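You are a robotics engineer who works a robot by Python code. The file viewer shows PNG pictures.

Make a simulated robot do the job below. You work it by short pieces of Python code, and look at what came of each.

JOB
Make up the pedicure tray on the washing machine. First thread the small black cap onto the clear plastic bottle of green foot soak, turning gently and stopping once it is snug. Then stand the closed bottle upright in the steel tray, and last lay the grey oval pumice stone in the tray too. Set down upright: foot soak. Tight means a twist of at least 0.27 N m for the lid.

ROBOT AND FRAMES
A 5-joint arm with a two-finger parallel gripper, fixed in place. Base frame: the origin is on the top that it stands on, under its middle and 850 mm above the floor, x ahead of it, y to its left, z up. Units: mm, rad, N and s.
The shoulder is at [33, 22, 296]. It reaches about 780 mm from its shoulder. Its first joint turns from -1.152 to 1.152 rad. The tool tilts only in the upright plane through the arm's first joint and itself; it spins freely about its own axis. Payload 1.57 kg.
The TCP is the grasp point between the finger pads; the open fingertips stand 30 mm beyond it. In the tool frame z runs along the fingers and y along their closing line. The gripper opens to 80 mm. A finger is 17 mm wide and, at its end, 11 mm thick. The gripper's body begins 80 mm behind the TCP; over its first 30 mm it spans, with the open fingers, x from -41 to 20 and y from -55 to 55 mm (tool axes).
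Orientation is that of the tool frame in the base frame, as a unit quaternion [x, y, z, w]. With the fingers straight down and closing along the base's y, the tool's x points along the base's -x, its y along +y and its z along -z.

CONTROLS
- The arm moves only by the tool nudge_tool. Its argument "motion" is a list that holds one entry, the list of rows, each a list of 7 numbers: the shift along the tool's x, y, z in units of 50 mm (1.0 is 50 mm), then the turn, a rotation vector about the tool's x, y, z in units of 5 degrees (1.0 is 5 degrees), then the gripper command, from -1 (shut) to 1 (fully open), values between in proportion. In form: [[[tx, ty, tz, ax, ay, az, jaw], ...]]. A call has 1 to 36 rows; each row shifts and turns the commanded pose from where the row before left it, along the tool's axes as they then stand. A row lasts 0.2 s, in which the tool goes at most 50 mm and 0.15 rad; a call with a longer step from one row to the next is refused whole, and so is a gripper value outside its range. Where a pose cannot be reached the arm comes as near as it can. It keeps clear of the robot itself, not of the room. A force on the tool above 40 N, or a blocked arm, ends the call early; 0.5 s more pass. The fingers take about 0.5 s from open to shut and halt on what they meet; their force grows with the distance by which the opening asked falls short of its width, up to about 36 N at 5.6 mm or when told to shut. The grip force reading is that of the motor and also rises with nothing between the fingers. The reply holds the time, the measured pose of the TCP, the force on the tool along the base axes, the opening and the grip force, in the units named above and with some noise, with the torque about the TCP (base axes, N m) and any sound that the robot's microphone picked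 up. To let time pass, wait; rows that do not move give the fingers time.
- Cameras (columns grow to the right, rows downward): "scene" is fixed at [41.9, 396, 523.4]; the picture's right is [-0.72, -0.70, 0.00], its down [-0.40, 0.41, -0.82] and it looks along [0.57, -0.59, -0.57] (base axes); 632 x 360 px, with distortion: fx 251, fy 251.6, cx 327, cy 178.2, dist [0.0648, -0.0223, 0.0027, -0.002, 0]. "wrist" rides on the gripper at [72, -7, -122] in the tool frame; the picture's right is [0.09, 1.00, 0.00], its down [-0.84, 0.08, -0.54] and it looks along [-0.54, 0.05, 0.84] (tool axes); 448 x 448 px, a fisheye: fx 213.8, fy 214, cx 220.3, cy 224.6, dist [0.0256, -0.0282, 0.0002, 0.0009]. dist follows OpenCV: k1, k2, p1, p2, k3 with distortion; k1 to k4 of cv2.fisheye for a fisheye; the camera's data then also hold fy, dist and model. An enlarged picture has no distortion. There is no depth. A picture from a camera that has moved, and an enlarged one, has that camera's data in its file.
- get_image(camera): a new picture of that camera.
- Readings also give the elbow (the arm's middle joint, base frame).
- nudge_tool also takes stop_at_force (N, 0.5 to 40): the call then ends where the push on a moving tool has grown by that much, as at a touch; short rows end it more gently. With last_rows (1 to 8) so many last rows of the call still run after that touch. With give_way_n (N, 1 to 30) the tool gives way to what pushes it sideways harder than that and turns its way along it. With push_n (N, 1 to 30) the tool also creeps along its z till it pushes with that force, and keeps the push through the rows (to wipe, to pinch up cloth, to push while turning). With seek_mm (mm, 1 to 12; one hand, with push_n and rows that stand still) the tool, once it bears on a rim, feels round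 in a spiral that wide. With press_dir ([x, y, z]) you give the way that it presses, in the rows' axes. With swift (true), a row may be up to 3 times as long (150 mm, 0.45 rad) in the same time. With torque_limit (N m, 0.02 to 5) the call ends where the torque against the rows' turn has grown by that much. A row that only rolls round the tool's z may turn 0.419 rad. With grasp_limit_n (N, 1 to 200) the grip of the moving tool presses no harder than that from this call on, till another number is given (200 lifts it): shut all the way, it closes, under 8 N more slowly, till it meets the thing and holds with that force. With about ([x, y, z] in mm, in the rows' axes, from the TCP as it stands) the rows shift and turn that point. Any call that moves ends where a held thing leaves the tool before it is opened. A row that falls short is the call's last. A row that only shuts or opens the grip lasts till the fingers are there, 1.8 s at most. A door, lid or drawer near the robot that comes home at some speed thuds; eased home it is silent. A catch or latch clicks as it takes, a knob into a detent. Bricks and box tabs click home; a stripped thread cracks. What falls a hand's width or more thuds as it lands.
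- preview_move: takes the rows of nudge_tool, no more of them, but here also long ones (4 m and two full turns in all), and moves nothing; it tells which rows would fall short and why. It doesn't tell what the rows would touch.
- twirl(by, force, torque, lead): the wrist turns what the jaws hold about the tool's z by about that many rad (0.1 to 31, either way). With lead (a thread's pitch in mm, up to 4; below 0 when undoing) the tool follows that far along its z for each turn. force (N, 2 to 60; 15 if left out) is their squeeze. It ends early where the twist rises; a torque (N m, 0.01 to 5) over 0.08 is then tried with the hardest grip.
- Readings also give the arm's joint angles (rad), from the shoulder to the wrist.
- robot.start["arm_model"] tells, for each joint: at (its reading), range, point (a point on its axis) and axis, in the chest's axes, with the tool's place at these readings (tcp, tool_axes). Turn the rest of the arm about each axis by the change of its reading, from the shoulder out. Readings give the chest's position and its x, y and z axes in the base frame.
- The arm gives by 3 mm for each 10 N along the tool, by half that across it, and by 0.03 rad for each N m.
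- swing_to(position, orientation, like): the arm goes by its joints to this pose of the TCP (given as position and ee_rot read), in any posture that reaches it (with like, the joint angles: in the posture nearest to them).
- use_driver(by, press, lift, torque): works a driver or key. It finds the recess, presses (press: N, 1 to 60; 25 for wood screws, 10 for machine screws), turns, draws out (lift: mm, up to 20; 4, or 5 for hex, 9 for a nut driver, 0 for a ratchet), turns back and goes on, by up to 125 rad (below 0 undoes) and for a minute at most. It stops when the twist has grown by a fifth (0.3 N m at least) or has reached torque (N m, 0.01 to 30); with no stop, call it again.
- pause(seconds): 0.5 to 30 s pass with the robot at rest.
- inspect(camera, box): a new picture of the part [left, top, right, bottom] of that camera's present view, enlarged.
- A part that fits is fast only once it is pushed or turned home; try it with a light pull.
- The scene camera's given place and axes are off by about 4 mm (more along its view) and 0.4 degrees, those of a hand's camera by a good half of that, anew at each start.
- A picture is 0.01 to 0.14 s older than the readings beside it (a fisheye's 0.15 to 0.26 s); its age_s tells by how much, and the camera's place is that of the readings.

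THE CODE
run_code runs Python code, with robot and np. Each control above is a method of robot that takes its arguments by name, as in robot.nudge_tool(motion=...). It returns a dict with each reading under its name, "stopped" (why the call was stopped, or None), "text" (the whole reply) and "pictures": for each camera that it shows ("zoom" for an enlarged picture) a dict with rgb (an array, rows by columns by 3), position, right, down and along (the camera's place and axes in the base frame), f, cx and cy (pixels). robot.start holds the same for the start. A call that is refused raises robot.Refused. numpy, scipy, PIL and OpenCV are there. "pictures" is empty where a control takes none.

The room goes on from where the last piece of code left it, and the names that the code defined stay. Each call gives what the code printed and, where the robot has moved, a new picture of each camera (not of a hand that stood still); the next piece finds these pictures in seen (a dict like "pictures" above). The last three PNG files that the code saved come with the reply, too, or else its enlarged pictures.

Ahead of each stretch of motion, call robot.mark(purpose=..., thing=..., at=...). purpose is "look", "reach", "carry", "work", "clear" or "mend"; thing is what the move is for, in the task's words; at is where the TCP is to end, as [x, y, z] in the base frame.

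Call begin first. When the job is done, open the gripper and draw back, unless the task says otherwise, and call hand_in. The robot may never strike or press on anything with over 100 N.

Request:
begin()

```text
The code runs in /workdir/runs/start0.
clock: 0.0
position: [347.1, 228.7, 330.5]
ee_rot: [0.0, 1.0, 0.0, 0.001]
force: [-0.2, 0.4, -0.3]
ft_torque: [0.0, 0.01, 0.02]
gripper_width: 79.9
grasp_force: 0.1
joint angles: [-0.581, 0.187, 0.0, 1.463, 0.0, 1.494, 0.581]
elbow: [96.4, 60.1, 546.7]
chest position: [-0.3, 0.4, 295.5]
chest axes: [[1.0, 0.0004, 0.0], [-0.0004, 1.0, 0.0], [0.0, 0.0, 1.0]]
at 0 s; pictures: scene, wrist
```

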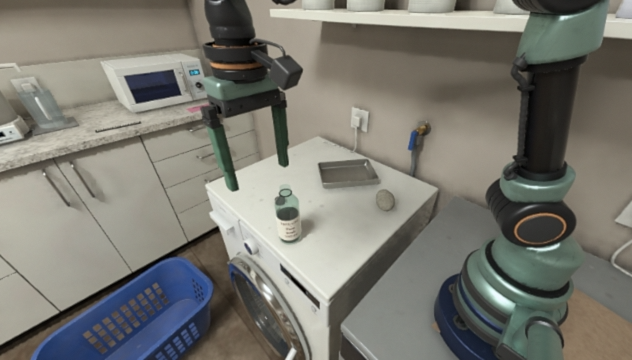

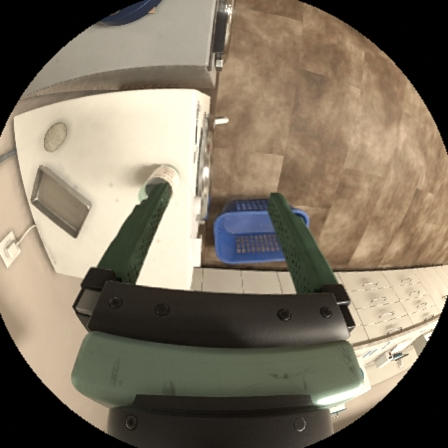

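```python
import json
print(robot.start.keys())
print(robot.start['arm_model'])
for k,p in robot.start['pictures'].items():
    print(k,{a:b for a,b in p.items() if a!='rgb'})
from PIL import Image
r=robot.inspect(camera='scene',box=[200,120,450,310])
z=r['pictures']['zoom']; print({a:b for a,b in z.items() if a!='rgb'}, z['rgb'].shape)
r=robot.inspect(camera='wrist',box=[10,80,220,290])
```

```text
dict_keys(['stopped', 'text', 'clock', 'position', 'ee_rot', 'force', 'ft_torque', 'gripper_width', 'grasp_force', 'joint angles', 'elbow', 'chest position', 'chest axes', 'pictures', 'arm_model'])
{'at': [-0.58154, 0.18623, 0.0, 1.46224, 0.0, 1.4933, 0.58102], 'range': [[-1.11701, 1.11701], [-1.46608, 2.05949], [0.0, 0.0], [0.03491, 2.56563], [0.0, 0.0], [-1.8675, 2.16421], [-3.00197, 3.00197]], 'point': [[0.0, 0.0, -106.0], [33.4, 22.0, 0.0], [45.4, 29.8, 76.0], [92.9, 61.1, 248.7], [175.0, 115.1, 265.0], [346.4, 227.7, 249.0], [346.3, 227.7, 189.0]], 'axis': [[0.0, 0.0, -1.0], [-0.5493, 0.8356, 0.0], [0.0, 0.0, 0.0], [-0.5493, 0.8356, 0.0], [0.0, 0.0, 0.0], [-0.5493, 0.8356, 0.0], [-0.0001, -0.0001, -1.0]], 'slides': [False, False, False, False, False, False, False], 'tcp': [346.3, 227.7, 34.0], 'tool_axes': [[-1.0, -0.0004, 0.0001], [-0.0004, 1.0, -0.0001], [-0.0001, -0.0001, -1.0]]}
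scene {'position': array([ 41.9, 396. , 523.4]), 'right': array([-0.7176, -0.6964,  0.    ]), 'down': array([-0.3979,  0.4101, -0.8207]), 'along': array([ 0.5715, -0.5889, -0.5714]), 'f': 251.0, 'cx': 327.0, 'cy': 178.2, 'fy': 251.6, 'dist': array([ 0.0648, -0.0223,  0.0027, -0.002 ,  0.    ]), 'model': 'radial', 'age_s': 0.105}
wrist {'position': array([274.2, 221. , 452.9]), 'right': array([-9.270e-02,  9.957e-01,  4.000e-04]), 'down': array([0.8369, 0.0776, 0.5419]), 'along': array([ 0.5395,  0.0506, -0.8404]), 'f': 213.8, 'cx': 220.3, 'cy': 224.6, 'fy': 214.0, 'dist': array([ 0.0256, -0.0282,  0.0002,  0.0009]), 'model': 'fisheye', 'age_s': 0.198}
{'position': array([ 41.9, 396. , 523.4]), 'right': array([-0.7176, -0.6964,  0.    ]), 'down': array([-0.3979,  0.4101, -0.8207]), 'along': array([ 0.5715, -0.5889, -0.5714]), 'f': 480.1, 'cx': 318.9, 'cy': 110.8, 'age_s': 0.105} (357, 632, 3)
at 0 s; pictures: 002_zoom.png, 003_zoom.png
```

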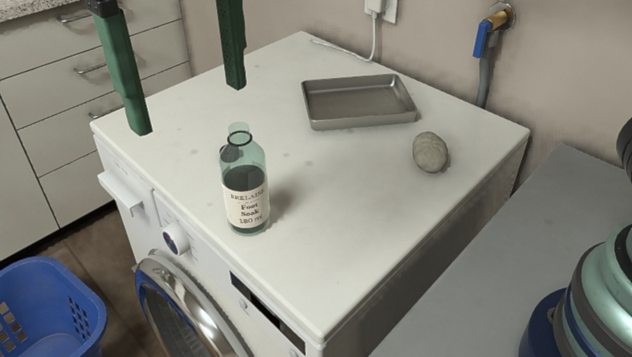

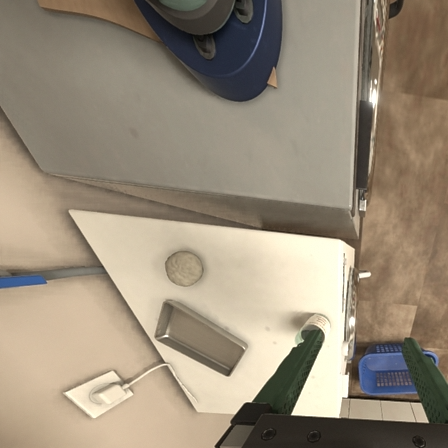

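```python
r=robot.inspect(camera='scene',box=[240,170,345,250])
z1=r['pictures']['zoom']; print({a:b for a,b in z1.items() if a!='rgb'}, z1['rgb'].shape)
r=robot.inspect(camera='wrist',box=[120,145,200,225])
z2=r['pictures']['zoom']; print({a:b for a,b in z2.items() if a!='rgb'}, z2['rgb'].shape)
r=robot.inspect(camera='scene',box=[305,150,410,220])
z3=r['pictures']['zoom']; print({a:b for a,b in z3.items() if a!='rgb'}, z3['rgb'].shape)
```

```text
{'position': array([ 41.9, 396. , 523.4]), 'right': array([-0.7176, -0.6964,  0.    ]), 'down': array([-0.3979,  0.4101, -0.8207]), 'along': array([ 0.5715, -0.5889, -0.5714]), 'f': 1130.4, 'cx': 469.4, 'cy': 37.0, 'age_s': 0.105} (357, 632, 3)
{'position': array([274.2, 221. , 452.9]), 'right': array([-9.270e-02,  9.957e-01,  4.000e-04]), 'down': array([0.8369, 0.0776, 0.5419]), 'along': array([ 0.5395,  0.0506, -0.8404]), 'f': 1028.5, 'cx': 545.6, 'cy': 439.4, 'age_s': 0.198} (448, 448, 3)
{'position': array([ 41.9, 396. , 523.4]), 'right': array([-0.7176, -0.6964,  0.    ]), 'down': array([-0.3979,  0.4101, -0.8207]), 'along': array([ 0.5715, -0.5889, -0.5714]), 'f': 1287.0, 'cx': 160.5, 'cy': 144.3, 'age_s': 0.105} (357, 632, 3)
at 0 s; pictures: 004_zoom.png, 005_zoom.png, 006_zoom.png
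```

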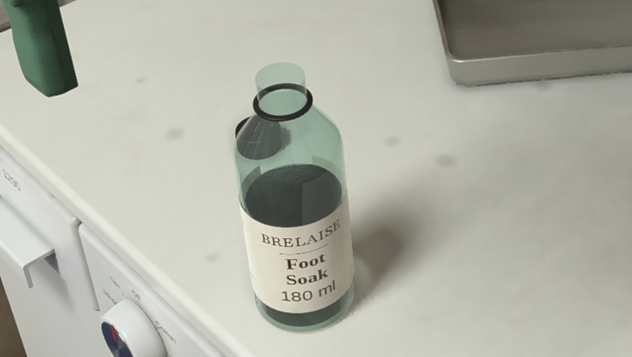

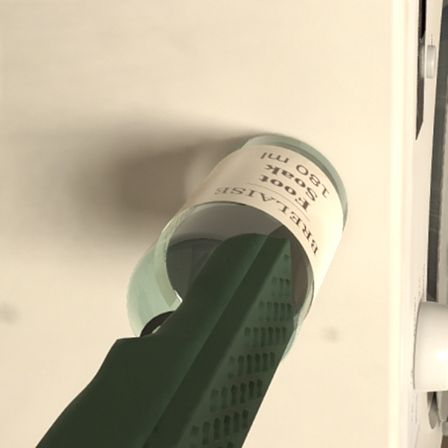

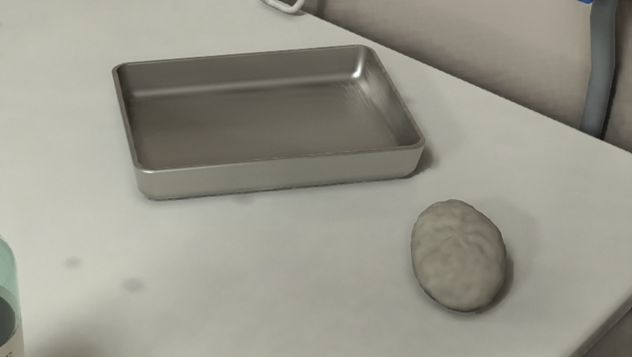

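```python
import cv2
from scipy.spatial.transform import Rotation as Rot
def ray(p,u,v):
    if 'dist' in p and p.get('dist') is not None:
        K=np.array([[p['f'],0,p['cx']],[0,p.get('fy',p['f']),p['cy']],[0,0,1.]])
        pt=np.array([[[u,v]]],float)
        if p['model']=='fisheye':
            x,y=cv2.fisheye.undistortPoints(pt,K,np.array(p['dist'],float))[0,0]
        else:
            x,y=cv2.undistortPoints(pt,K,np.array(p['dist'],float))[0,0]
    else:
        x=(u-p['cx'])/p['f']; y=(v-p['cy'])/p['f']
    d=x*np.array(p['right'])+y*np.array(p['down'])+np.array(p['along'])
    return np.array(p['position'],float), d/np.linalg.norm(d)
def onz(p,u,v,z):
    o,d=ray(p,u,v); return o+d*(z-o[2])/d[2]
def proj(p,P):
    P=np.atleast_2d(P)-np.array(p['position'])
    c=np.stack([P@np.array(p['right']),P@np.array(p['down']),P@np.array(p['along'])],1)
    if 'dist' in p and p.get('dist') is not None:
        K=np.array([[p['f'],0,p['cx']],[0,p.get('fy',p['f']),p['cy']],[0,0,1.]])
        if p['model']=='fisheye':
            return cv2.fisheye.projectPoints(c[None],np.zeros(3),np.zeros(3),K,np.array(p['dist'],float))[0][0]
        return cv2.projectPoints(c,np.zeros(3),np.zeros(3),K,np.array(p['dist'],float))[0][:,0]
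    return np.stack([p['cx']+p['f']*c[:,0]/c[:,2],p['cy']+p['f']*c[:,1]/c[:,2]],1)
def tri(*rays):
    A=np.zeros((3,3));b=np.zeros(3)
    for o,d in rays:
        M=np.eye(3)-np.outer(d,d);A+=M;b+=M@o
    P=np.linalg.solve(A,b)
    return P,[np.linalg.norm(np.cross(P-o,d)) for o,d in rays]
np.set_printoptions(precision=3,suppress=True)
S0=robot.start['pictures']['scene'];W0=robot.start['pictures']['wrist']
for n,s,w in [('stone',(385.5,199.5),(55.5,136)),('corner near',(329,299),(211,95)),('corner right',(438,188),(14,115)),('tray c1',(318,163),(80,237)),('tray c2',(322,183),(91,205)),('tray c3',(380,179),(41,165)),('tray c4',(368,158),(30,201))]:
    print(n,tri(ray(S0,*s),ray(W0,*w)))
def zoom(cam,box):
    return robot.inspect(camera=cam,box=box)['pictures']['zoom']
def save(p,name,scale=2,pts=None):
    im=cv2.resize(p['rgb'],None,fx=scale,fy=scale,interpolation=cv2.INTER_CUBIC)
    if pts is not None:
        for q in pts:
            cv2.circle(im,(int(round((q[0]+.5)*scale-.5)),int(round((q[1]+.5)*scale-.5))),1,(255,0,0),-1)
    Image.fromarray(im).save(name)
za=zoom('scene',[262,180,312,215]); save(za,'a.png')
zb=zoom('scene',[262,212,312,247]); save(zb,'b.png')
for z in (za,zb): print({a:b for a,b in z.items() if a in('f','cx','cy')}, z['rgb'].shape)
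```

```text
stone (array([ 338.024, -176.461,   12.462]), [np.float64(0.8174296545616991), np.float64(0.8174296545615647)])
corner near (array([253.367, 191.624,   9.416]), [np.float64(13.892389107829958), np.float64(13.892389107829956)])
corner right (array([ 250.313, -362.689,    4.723]), [np.float64(1.5087888401553922), np.float64(1.5087888401552876)])
tray c1 (array([ 609.768, -138.24 ,   47.085]), [np.float64(2.9375889668515254), np.float64(2.937588966851528)])
tray c2 (array([506.185, -63.542,  51.365]), [np.float64(3.1355710457323904), np.float64(3.1355710457324726)])
tray c3 (array([ 408.607, -244.681,   20.847]), [np.float64(1.638891232042743), np.float64(1.6388912320426883)])
tray c4 (array([ 511.606, -315.63 ,   35.61 ]), [np.float64(1.1298592209142564), np.float64(1.1298592209140552)])
{'f': 2571.1, 'cx': 723.7, 'cy': -17.9} (357, 632, 3)
{'f': 2582.8, 'cx': 724.3, 'cy': -343.8} (357, 632, 3)
at 0 s; pictures: a.png, b.png
```

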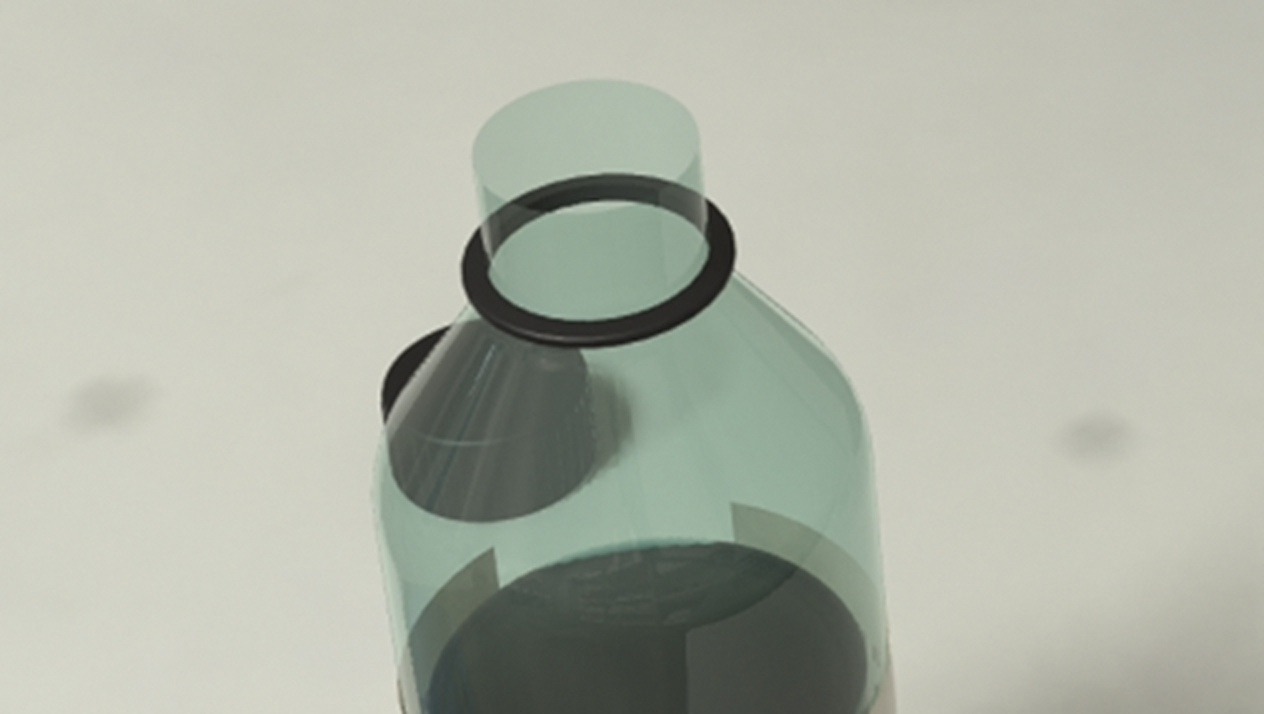

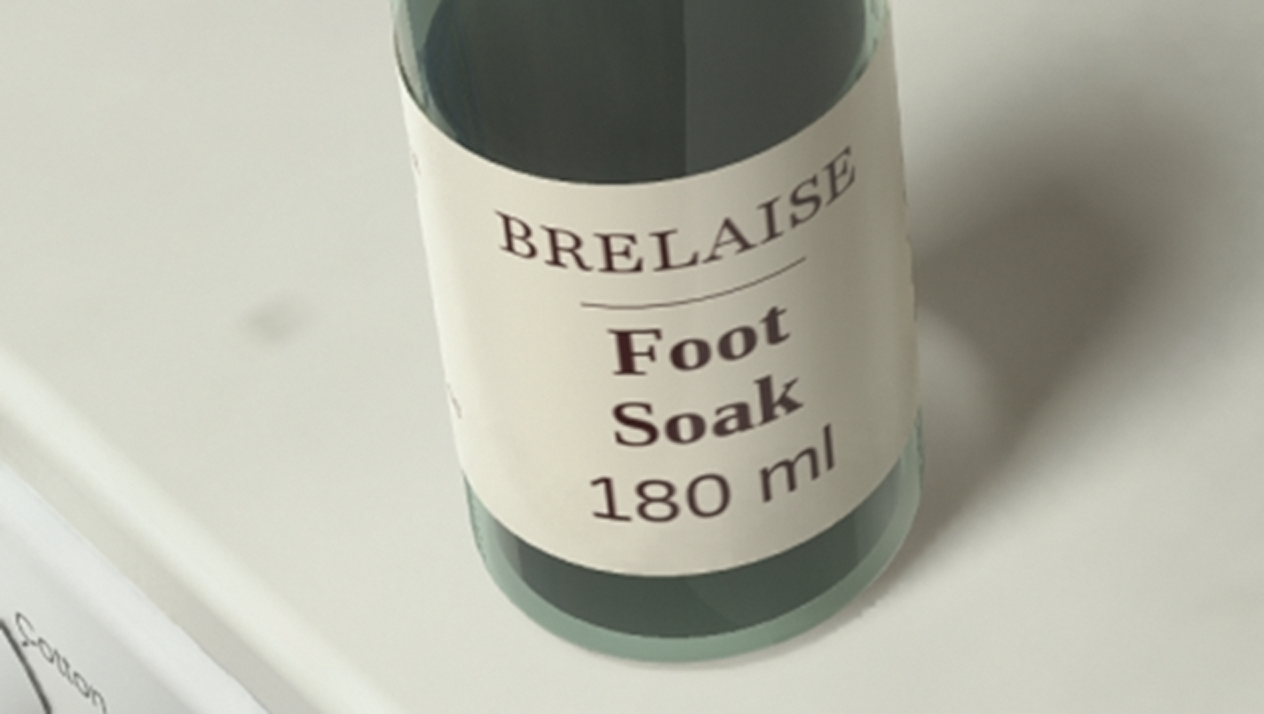

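```python
from scipy.optimize import least_squares
h=lambda q:((q[0]+.5)/2-.5,(q[1]+.5)/2-.5)
print('spot',tri(ray(zb,*h((272,320))),ray(z2,331,333)))
print('spot',tri(ray(z1,445,160),ray(z2,6,313)))
print('spot',tri(ray(z1,391,141),ray(z2,6,313)))
def circ(p,pts,z):
    P=np.array([onz(p,*q,z)[:2] for q in pts])
    s=least_squares(lambda a:np.linalg.norm(P-a[:2],axis=1)-a[2],[*P.mean(0),20])
    return s.x,np.abs(s.fun).max()
base=[h(q) for q in [(478,555),(520,612),(590,650),(680,662),(770,645),(850,603),(905,545),(922,490)]]
for z in (-5,0,5): print('base',z,circ(zb,base,z))
top=[h(q) for q in [(472,155),(490,115),(540,88),(600,78),(660,88),(697,125),(680,172),(550,210),(495,192)]]
for z in (110,115,120,125,130,135): print('top',z,circ(za,top,z))
ring=[h(q) for q in [(461,268),(490,215),(550,183),(615,173),(690,190),(736,248),(700,310),(585,347),(500,325)]]
for z in (100,105,110,115): print('ring',z,circ(za,ring,z))
capb=[h(q) for q in [(392,468),(420,505),(480,521),(540,508),(580,478),(594,445)]]
print('cap bottom',circ(za,capb,0))
capt=[h(q) for q in [(382,395),(400,352),(440,328),(480,320),(585,360),(420,437),(480,443)]]
for z in (10,15,20):print('cap top',z,circ(za,capt,z))
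```

```text
spot (array([521.403, 137.379, -12.525]), [np.float64(2.886728413293105), np.float64(2.8867284132929965)])
spot (array([545.853, -71.604, -75.659]), [np.float64(16.455774573713835), np.float64(16.455774573713583)])
spot (array([524.084, -22.677, -11.541]), [np.float64(3.047039770992641), np.float64(3.0470397709926615)])
base -5 (array([450.249, 120.732,  30.42 ]), np.float64(0.24379197760285365))
base 0 (array([446.385, 123.337,  30.132]), np.float64(0.2414850892935192))
base 5 (array([442.521, 125.941,  29.844]), np.float64(0.23917820073666363))
top 110 (array([509.17 ,  80.497,  14.969]), np.float64(0.17159673695762123))
top 115 (array([503.518,  84.313,  14.788]), np.float64(0.16952130471091564))
top 120 (array([497.866,  88.128,  14.606]), np.float64(0.16744587247010934))
top 125 (array([492.215,  91.944,  14.425]), np.float64(0.16537044021037417))
top 130 (array([486.563,  95.76 ,  14.244]), np.float64(0.16329500793316498))
top 135 (array([480.912,  99.576,  14.063]), np.float64(0.16121957569592205))
ring 100 (array([498.976,  87.391,  18.386]), np.float64(0.4542663473045607))
ring 105 (array([493.578,  91.035,  18.169]), np.float64(0.4489018417622539))
ring 110 (array([488.18 ,  94.68 ,  17.952]), np.float64(0.44353733614234514))
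ring 115 (array([482.783,  98.324,  17.735]), np.float64(0.43817283052010936))
cap bottom (array([579.154,  57.147,  15.569]), np.float64(0.25068549870018764))
cap top 10 (array([584.475,  53.677,  15.66 ]), np.float64(0.4247914766660603))
cap top 15 (array([579.191,  57.011,  15.508]), np.float64(0.42065443493114785))
cap top 20 (array([573.907,  60.345,  15.355]), np.float64(0.4165173925187329))
at 0 s; pictures: none, as the robot has not moved
```

```python
def cpts(c,r,z,n=48):
    t=np.linspace(0,2*np.pi,n,endpoint=False); return np.stack([c[0]+r*np.cos(t),c[1]+r*np.sin(t),np.full(n,float(z))],1)
for z in (160,165,170): print('top',z,circ(za,top,z))
for z in (145,150): print('ring',z,circ(za,ring,z))
save(z2,'a.png',2,np.vstack([proj(z2,cpts((446.4,123.3),30.1,0)),proj(z2,cpts((446.4,123.3),16.3,149)),proj(z2,cpts((579,57),15.5,0))]))
zt=zoom('scene',[312,152,388,195]); save(zt,'b.png')
zs=zoom('scene',[360,185,412,215]); save(zs,'c.png')
```

```text
top 160 (array([452.654, 118.656,  13.158]), np.float64(0.15084241441611113))
top 165 (array([447.003, 122.472,  12.977]), np.float64(0.14876698217461737))
top 170 (array([441.351, 126.288,  12.796]), np.float64(0.1466915498998187))
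ring 145 (array([450.396, 120.191,  16.432]), np.float64(0.4059857969832201))
ring 150 (array([444.999, 123.835,  16.215]), np.float64(0.4006212915338807))
at 0 s; pictures: a.png, b.png, c.png
```

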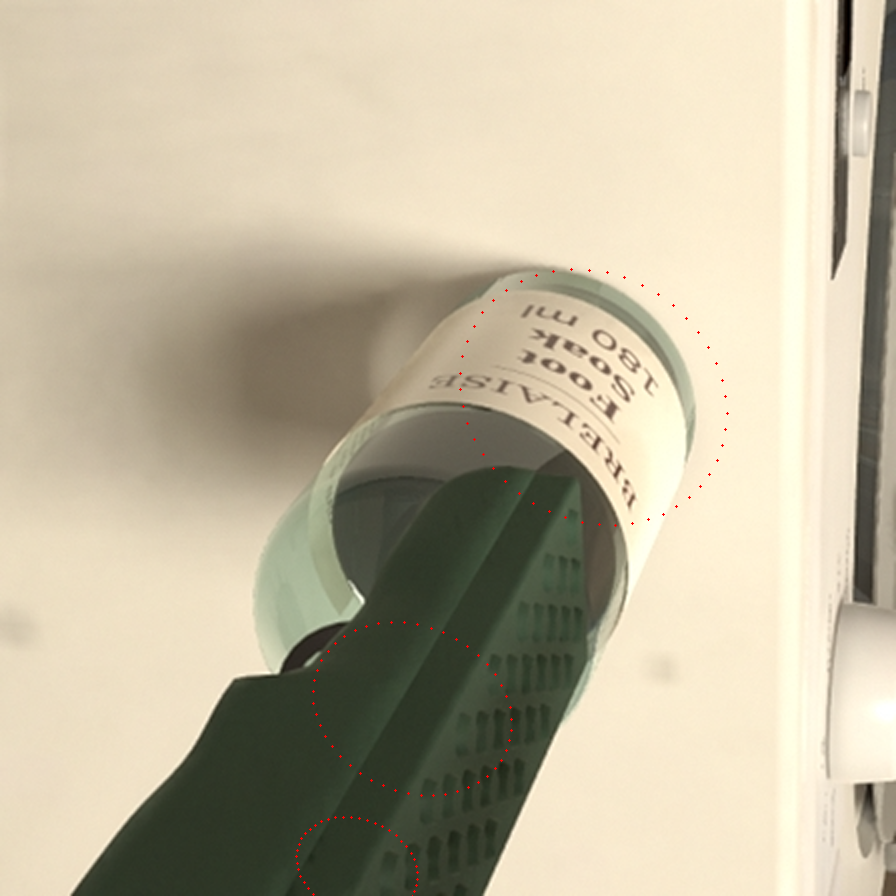

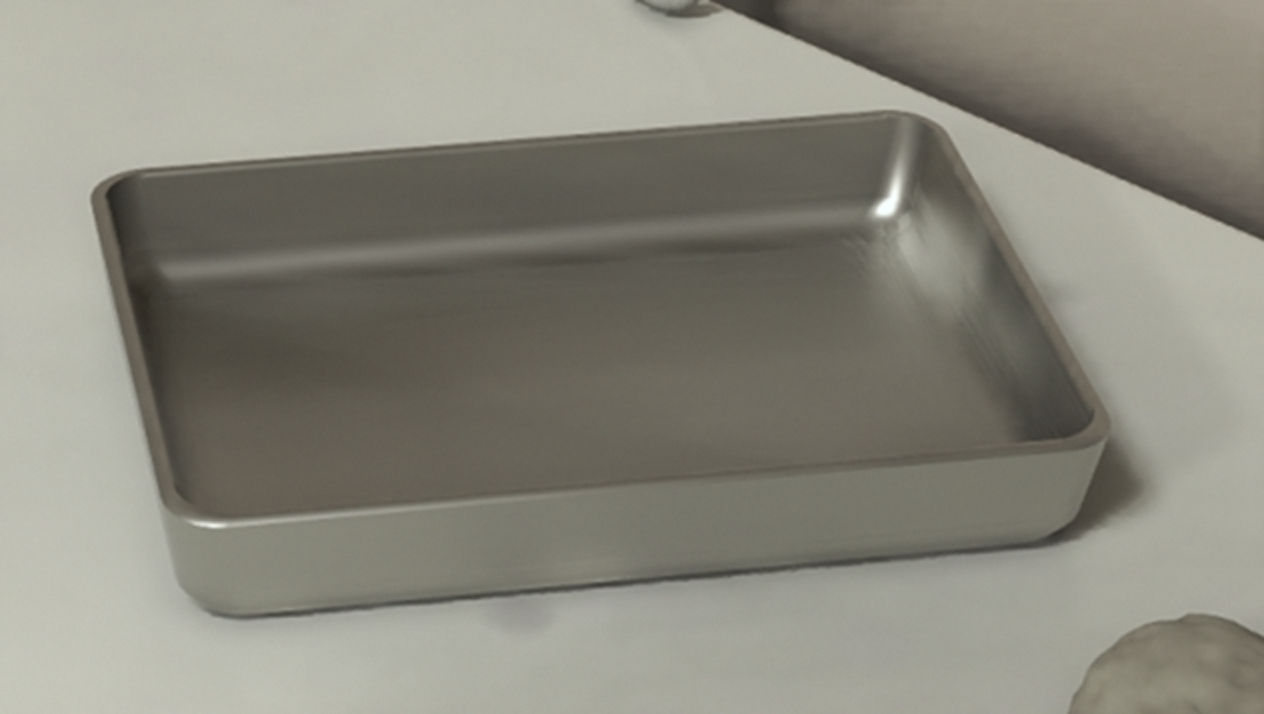

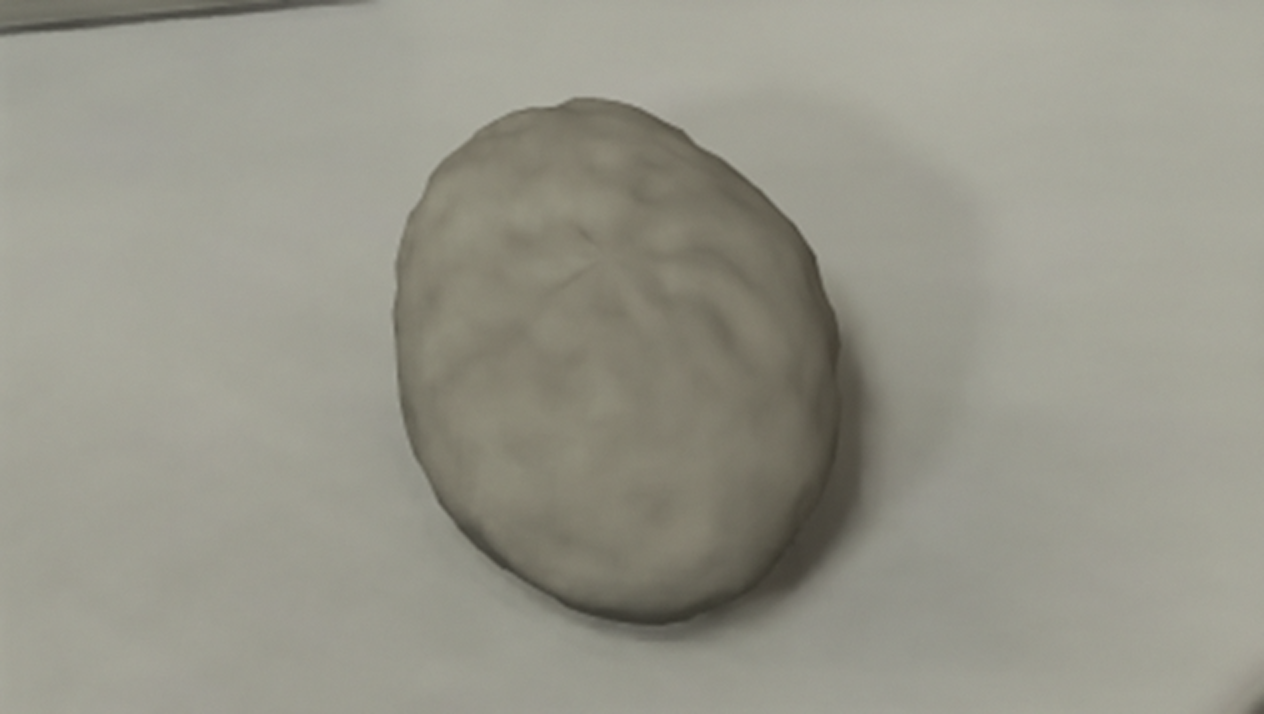

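```python
for i in range(3):
    r=robot.get_image(camera='wrist'); print(r['text'], r['pictures']['wrist']['position'], r['pictures']['wrist']['along'], r.keys())
zf=zoom('scene',[190,90,310,200]); save(zf,'a.png')
zwf=zoom('wrist',[130,160,320,270]); save(zwf,'b.png')
zh=zoom('scene',[170,10,330,130]); save(zh,'c.png')
```

```text
taken [274.2 221.  452.9] [ 0.539  0.051 -0.84 ] dict_keys(['stopped', 'text', 'taken', 'pictures'])
taken [274.2 221.  452.9] [ 0.539  0.051 -0.84 ] dict_keys(['stopped', 'text', 'taken', 'pictures'])
taken [274.2 221.  452.9] [ 0.539  0.051 -0.84 ] dict_keys(['stopped', 'text', 'taken', 'pictures'])
at 0 s; pictures: a.png, b.png, c.png
```

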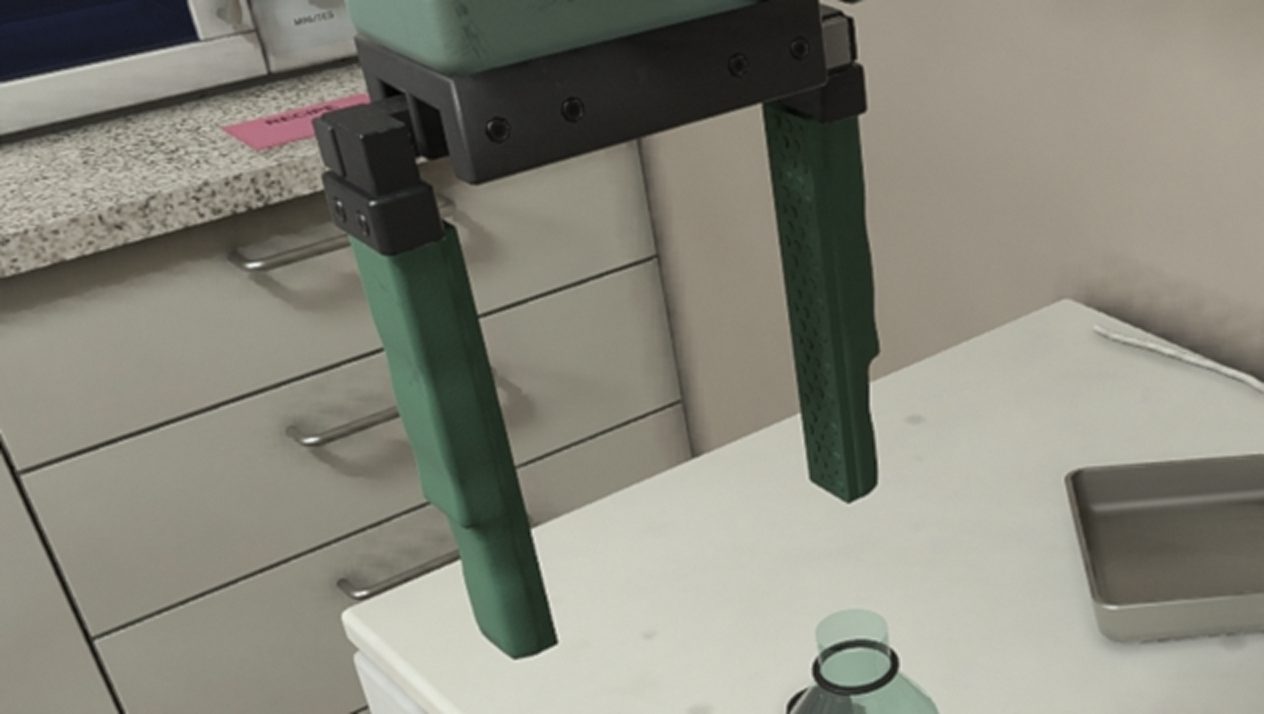

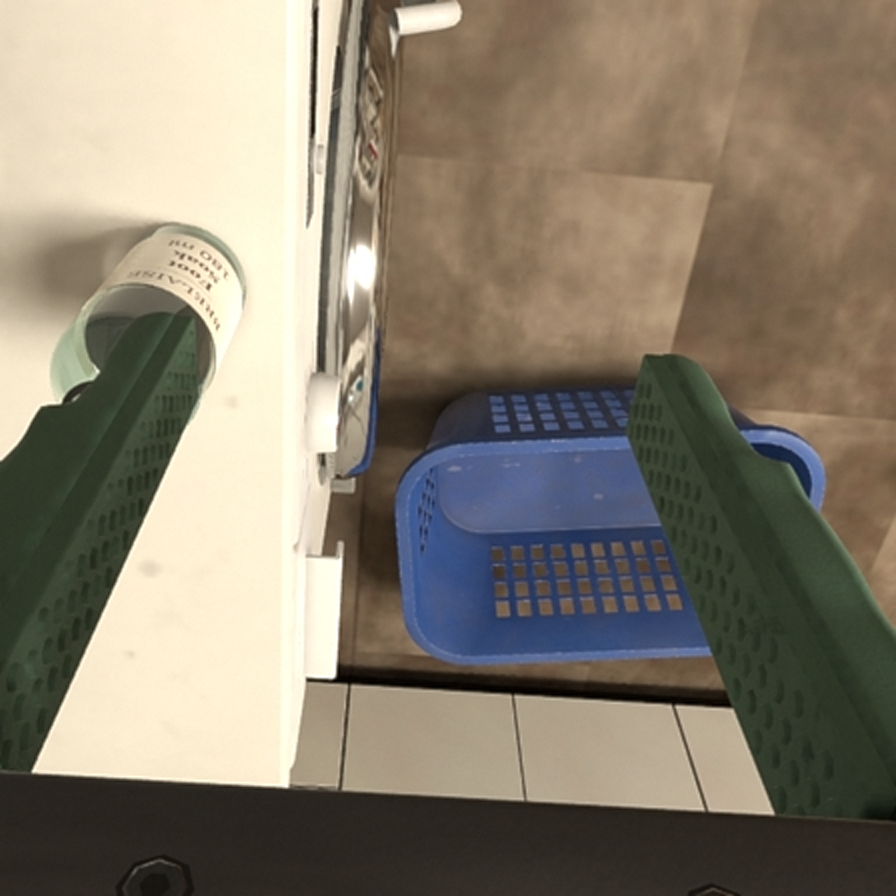

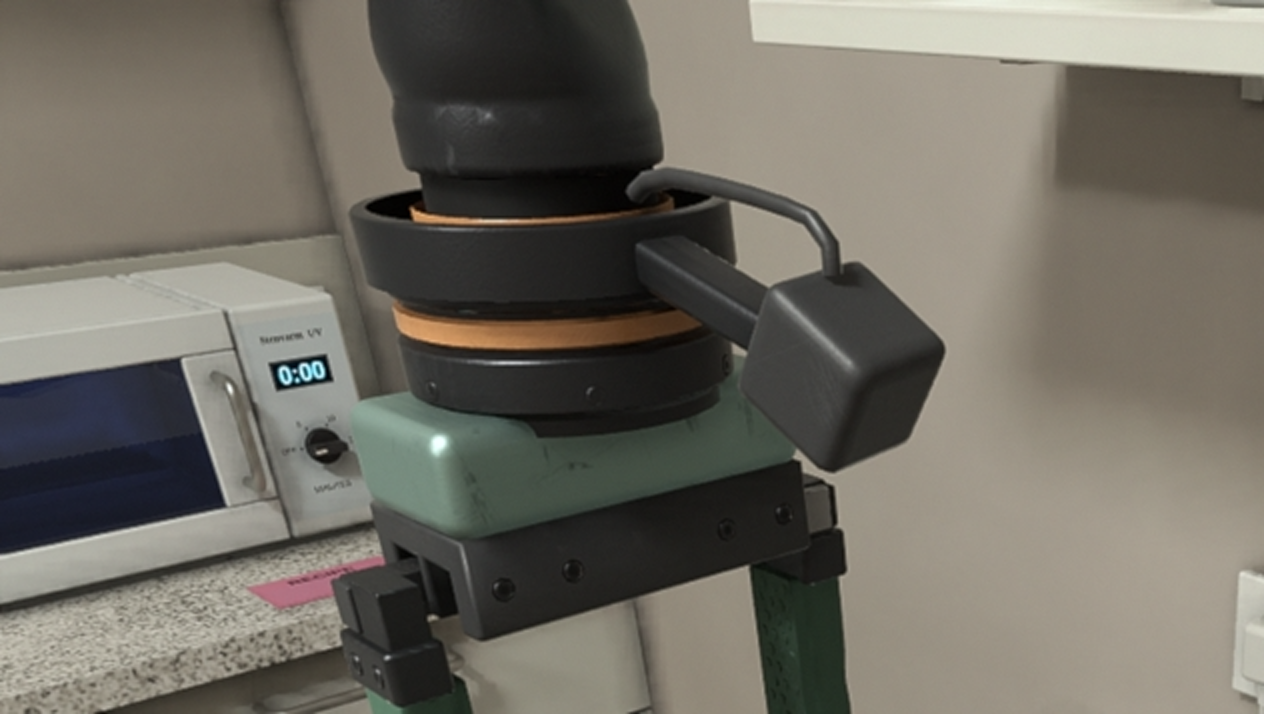

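```python
R0=Rot.from_quat([0,1,0,0])
def Ry(yaw): return Rot.from_euler('z',yaw)*R0
def yaw_of(q):
    M=(Rot.from_quat(q)*R0.inv()).as_matrix(); return np.arctan2(M[1,0],M[0,0])
p0=np.array(robot.start['position']);Rs=Rot.from_quat(robot.start['ee_rot'])
for t in [(8.5,-40,30),(-8.5,-40,30),(8.5,40,30),(-8.5,40,30)]:
    P=p0+Rs.apply(t); print(t,proj(zf,P)*2+.5,proj(zwf,P)*2+.5)
print(tri(ray(zf,*h((849,502))),ray(zwf,*h((196,317))))[0]-p0, tri(ray(zf,*h((557,643))),ray(zwf,*h((643,355))))[0]-p0)
AM=robot.start['arm_model']
def fk(q):
    T=np.eye(4)
    for i in range(7):
        a=np.array(AM['axis'][i])
        if np.linalg.norm(a)<.5: continue
        a=a/np.linalg.norm(a);pt=np.array(AM['point'][i]);M=Rot.from_rotvec(a*(q[i]-AM['at'][i])).as_matrix()
        E=np.eye(4);E[:3,:3]=M;E[:3,3]=pt-M@pt;T=T@E
    return T[:3,:3]@np.array(AM['tcp'])+T[:3,3]+[0,0,296], T[:3,:3]@np.array(AM['tool_axes']).T
print(fk(robot.start['joint angles']))
def rows_for(p,yaw,poses):
    rows=[];p=np.array(p,float)
    for (q,y,j) in poses:
        d=Ry(yaw).inv().apply(np.array(q)-p)/50
        rows.append([*map(float,d),0.,0.,float(-np.degrees(y-yaw)/5),float(j)]);p=np.array(q,float);yaw=y
    return rows
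jaw=lambda w:w/40-1
from scipy.interpolate import CubicSpline
def path(pts,y0,y1,j0,j1,n,ease=True):
    pts=np.array(pts,float);s=np.r_[0,np.cumsum(np.linalg.norm(np.diff(pts,axis=0),axis=1))];s/=s[-1]
    from scipy.interpolate import PchipInterpolator
    f=PchipInterpolator(s,pts);t=np.arange(1,n+1)/n
    if ease:t=.5*t+.5*(3*t**2-2*t**3)
    return [(f(a),y0+(y1-y0)*a,j0+(j1-j0)*a) for a in t]
ps=path([p0,(480,150,290),(579,52,130)],0,2.95,1,1,28)
print(robot.preview_move(motion=[rows_for(p0,0,ps)])['text'])
# tray and shelf
for z in (25,30,35):
    print(z,[onz(zt,*h(q),z)[:2] for q in [(85,172),(167,528),(1125,440),(925,108)]])
print([onz(zt,*h(q),0)[:2] for q in [(230,615),(1040,543)]])
```

```text
(8.5, -40, 30) [[858.138 494.3  ]] [[205.823 318.774]]
(-8.5, -40, 30) [[817.466 470.056]] [[208.991 404.731]]
(8.5, 40, 30) [[577.939 629.237]] [[651.915 357.455]]
(-8.5, 40, 30) [[539.365 598.571]] [[631.626 439.389]]
[ -5.698 -41.138 -34.06 ] [ -4.487  41.849 -35.978]
(array([346.182, 227.355, 329.482]), array([[-1.   ,  0.   , -0.002],
       [ 0.   ,  1.   , -0.001],
       [ 0.002, -0.001, -1.   ]]))
every row is in reach
25 [array([ 641.146, -167.289]), array([529.648, -82.602]), array([ 408.545, -243.428]), array([ 520.371, -324.807])]
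30 [array([ 635.135, -161.638]), array([524.755, -77.801]), array([ 404.867, -237.013]), array([ 515.571, -317.575])]
35 [array([ 629.123, -155.987]), array([519.862, -73.   ]), array([ 401.189, -230.599]), array([ 510.771, -310.344])]
[array([523.241, -94.159]), array([ 418.032, -231.185])]
at 0 s; pictures: scene, wrist
```

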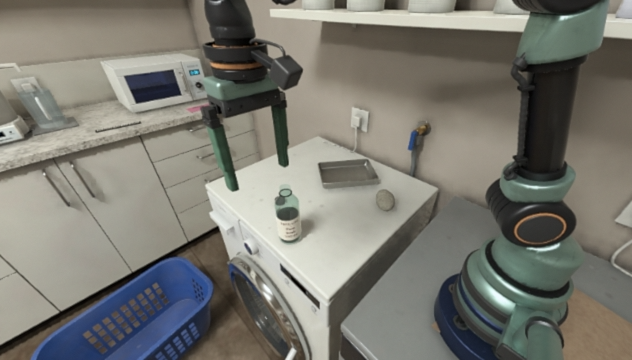

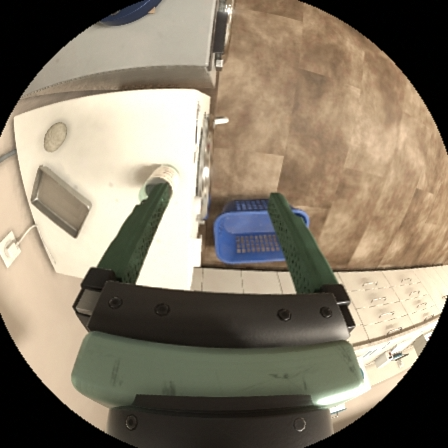

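```python
LOG=[]
def show(r):
    global last
    last=r;LOG.append(r)
    print({k:r[k] for k in ('stopped','clock','position','force','ft_torque','gripper_width','grasp_force','joint angles')},'yaw',round(yaw_of(r['ee_rot']),3),'z axis',Rot.from_quat(r['ee_rot']).apply([0,0,1]))
cp=np.array([346.3,227.7,330.]);cy=0.;cj=1.
def go(pts,y1=None,j1=None,n=10,ease=True,**kw):
    global cp,cy,cj
    y1=cy if y1 is None else y1;j1=cj if j1 is None else j1
    ps=path([cp,*pts],cy,y1,cj,j1,n,ease)
    r=robot.nudge_tool(motion=[rows_for(cp,cy,ps)],**kw)
    cp=np.array(pts[-1],float);cy=y1;cj=j1
    show(r);return r
robot.mark(purpose='reach',thing='small black cap',at=[579,53,32])
r1=go([(475,145,275)],1.5,jaw(68),13)
W1=robot.get_image(camera='wrist')['pictures']['wrist']
def zoomat(cam,W,P,half,asp=1):
    u,v=proj(W,np.array(P,float))[0];return zoom(cam,[int(u-half*asp),int(v-half),int(u+half*asp),int(v+half)])
w1b=zoomat('wrist',W1,(446,118,100),40);save(w1b,'a.png')
w1c=zoomat('wrist',W1,(579,53,8),20);save(w1c,'b.png')
s1f=zoomat('scene',S0,cp-[0,0,25],25,1.75);save(s1f,'c.png')
```

```text
{'stopped': None, 'clock': 3.2, 'position': [475.4, 145.0, 275.1], 'force': [-0.4, -0.7, 0.6], 'ft_torque': [-0.05, -0.02, 0.02], 'gripper_width': 66.9, 'grasp_force': 0.0, 'joint angles': [-0.297, 0.546, 0.0, 1.15, 0.0, 1.449, -1.206]} yaw 1.503 z axis [-0.    -0.003 -1.   ]
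at 3 s; pictures: scene, wrist, a.png, b.png, c.png
```

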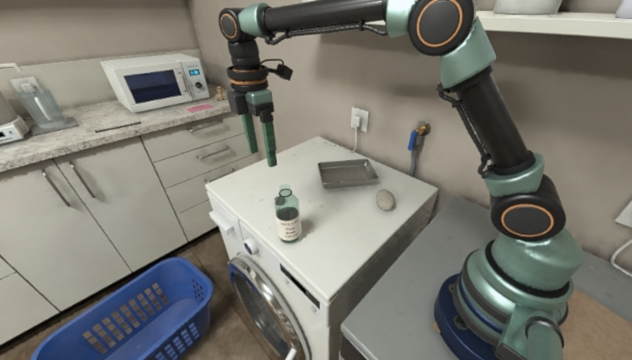

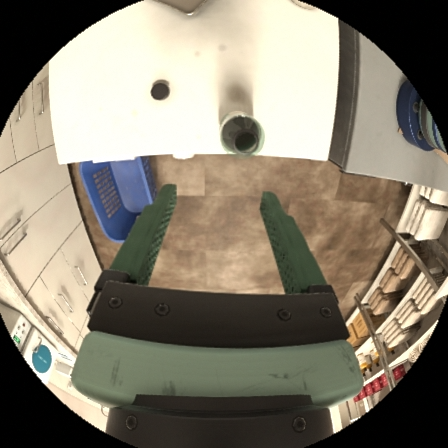

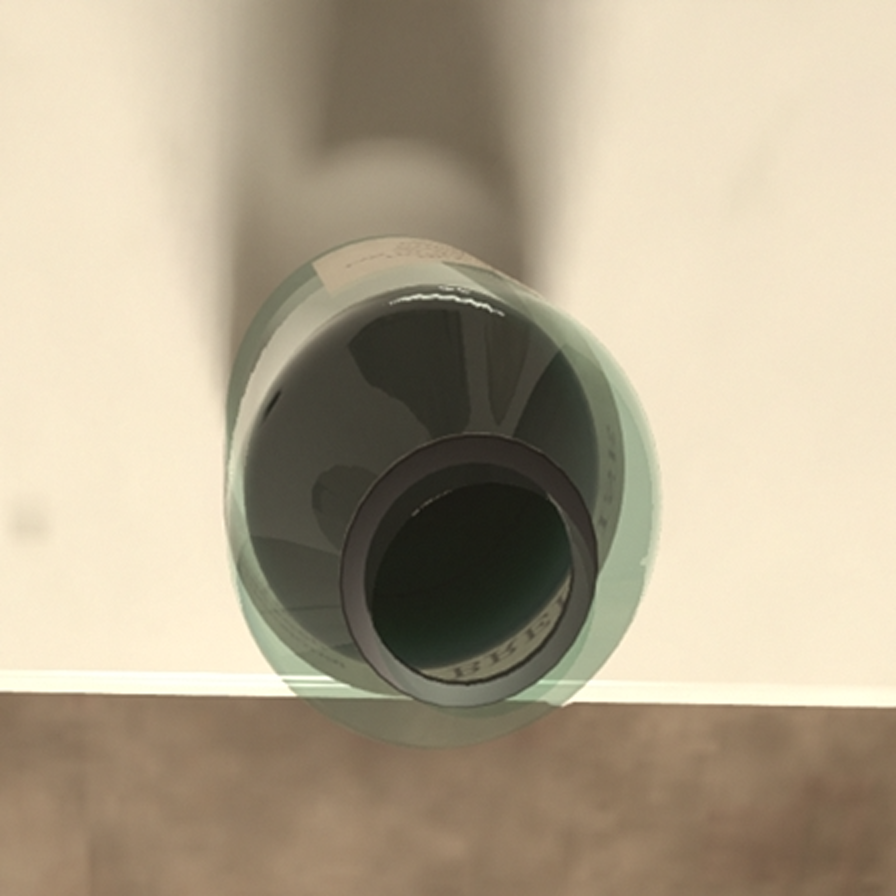

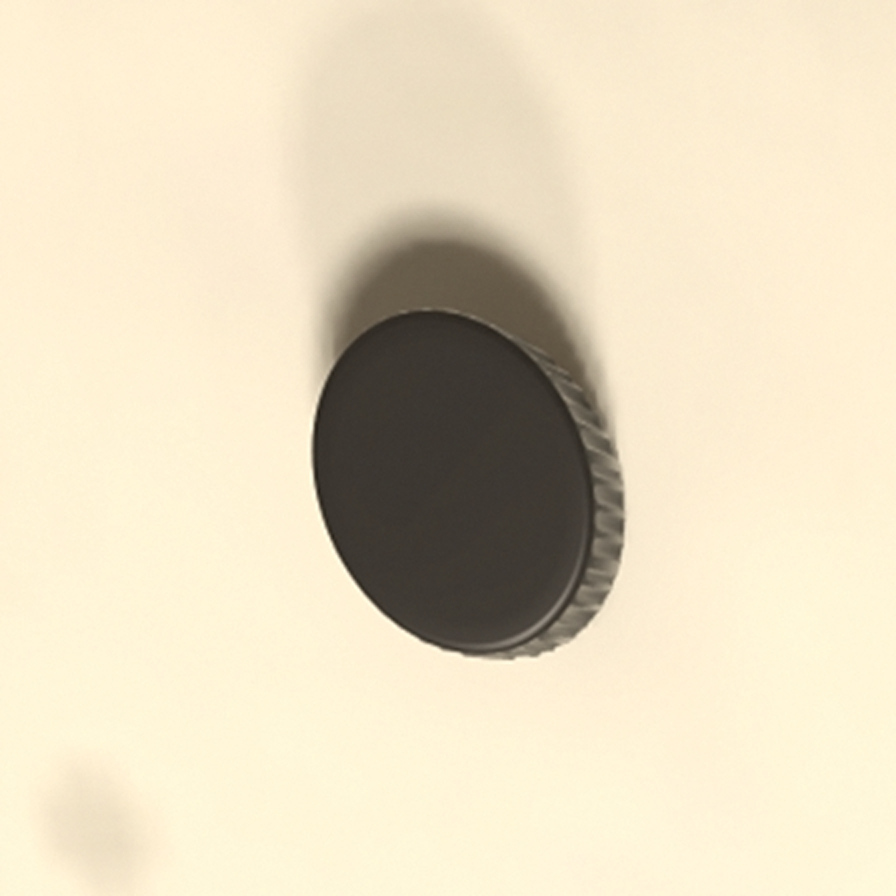

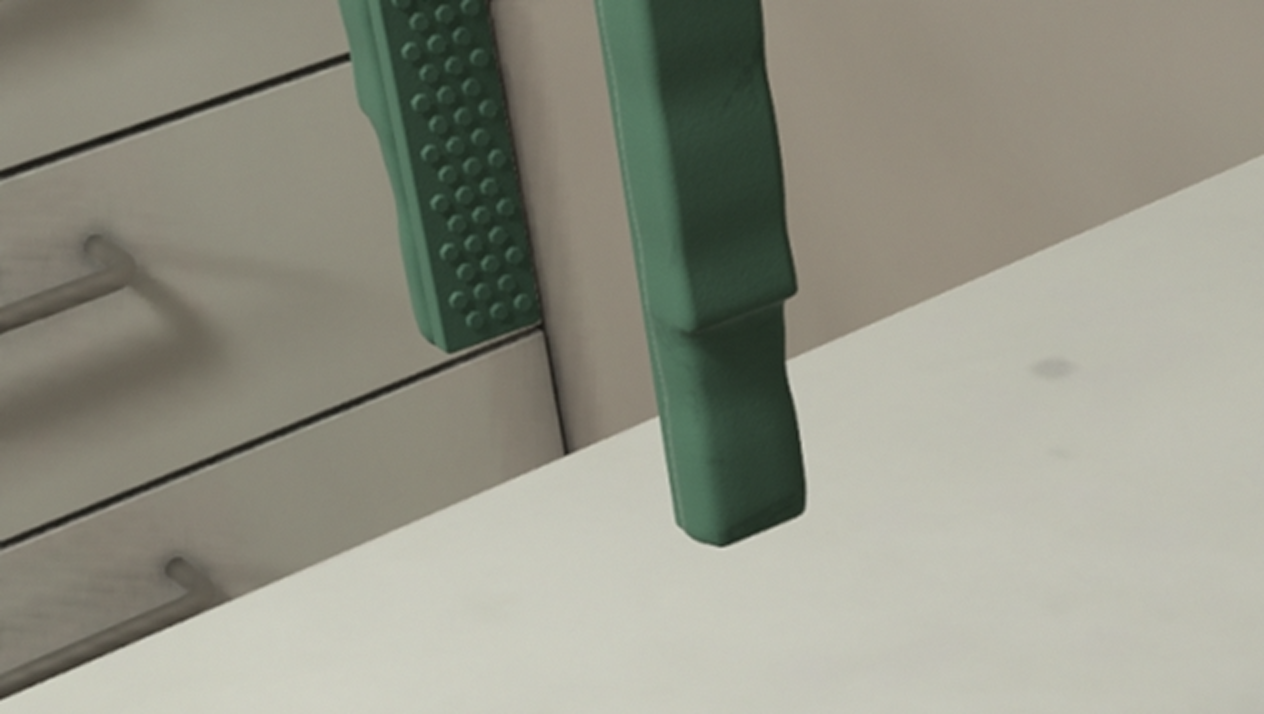

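```python
ring1=[h(q) for q in [(341,582),(365,500),(420,447),(478,432),(550,458),(598,558),(565,660),(468,707),(380,670)]]
cap1=[h(q) for q in [(312,450),(340,358),(428,309),(520,346),(577,428),(597,515),(565,610),(480,652),(410,630),(340,545)]]
for z in (140,145,150):print('ring',z,circ(w1b,ring1,z))
for z in (10,15):print('cap',z,circ(w1c,cap1,z))
w1f=zoom('wrist',[150,160,290,230])
w1all=zoom('wrist',[120,30,280,170])
save(w1f,'a.png');save(w1all,'b.png')
```

```text
ring 140 (array([444.663, 120.005,  16.522]), np.float64(0.31801455571842396))
ring 145 (array([445.291, 119.079,  16.201]), np.float64(0.3118419127071057))
ring 150 (array([445.918, 118.153,  15.881]), np.float64(0.3056692698589849))
cap 10 (array([582.249,  50.77 ,  15.828]), np.float64(0.36277811510600166))
cap 15 (array([580.891,  51.047,  15.624]), np.float64(0.35809831483081034))
at 3 s; pictures: a.png, b.png
```

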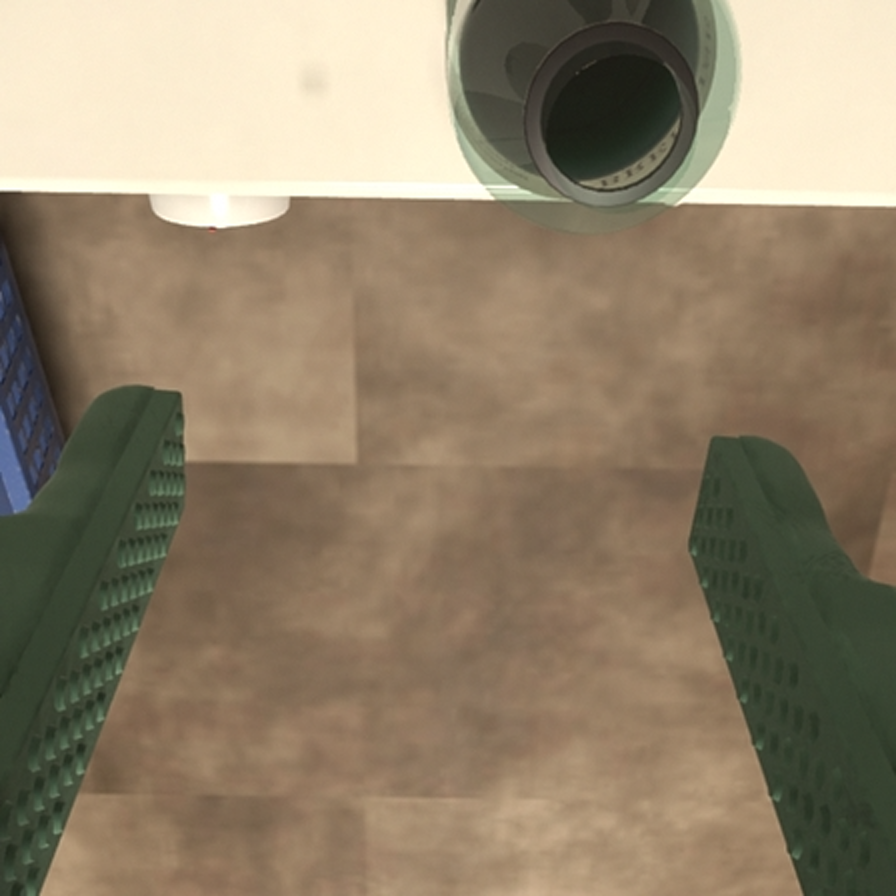

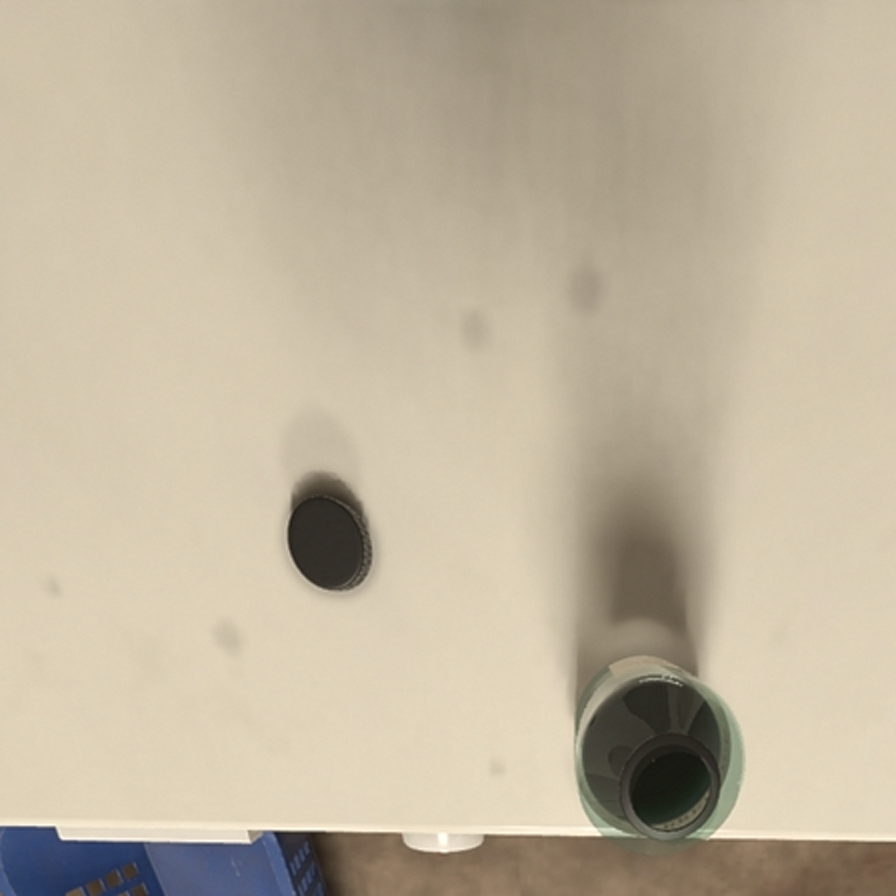

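```python
r2=go([(555,75,205),(581,51,85)],2.95,jaw(52),13)
W2=robot.get_image(camera='wrist')['pictures']['wrist']
w2c=zoomat('wrist',W2,(581,51,8),32);save(w2c,'a.png')
w2all=zoom('wrist',[130,80,310,260]);save(w2all,'b.png')
s2f=zoomat('scene',S0,cp-[0,0,25],22,1.75);save(s2f,'c.png')
```

```text
{'stopped': None, 'clock': 6.4, 'position': [582.0, 51.5, 84.6], 'force': [-0.5, -1.0, 0.5], 'ft_torque': [0.0, -0.02, -0.02], 'gripper_width': 52.0, 'grasp_force': 0.0, 'joint angles': [-0.087, 1.197, 0.0, 0.677, 0.0, 1.269, -2.868]} yaw 2.953 z axis [ 0.  0. -1.]
at 6 s; pictures: scene, wrist, a.png, b.png, c.png
```

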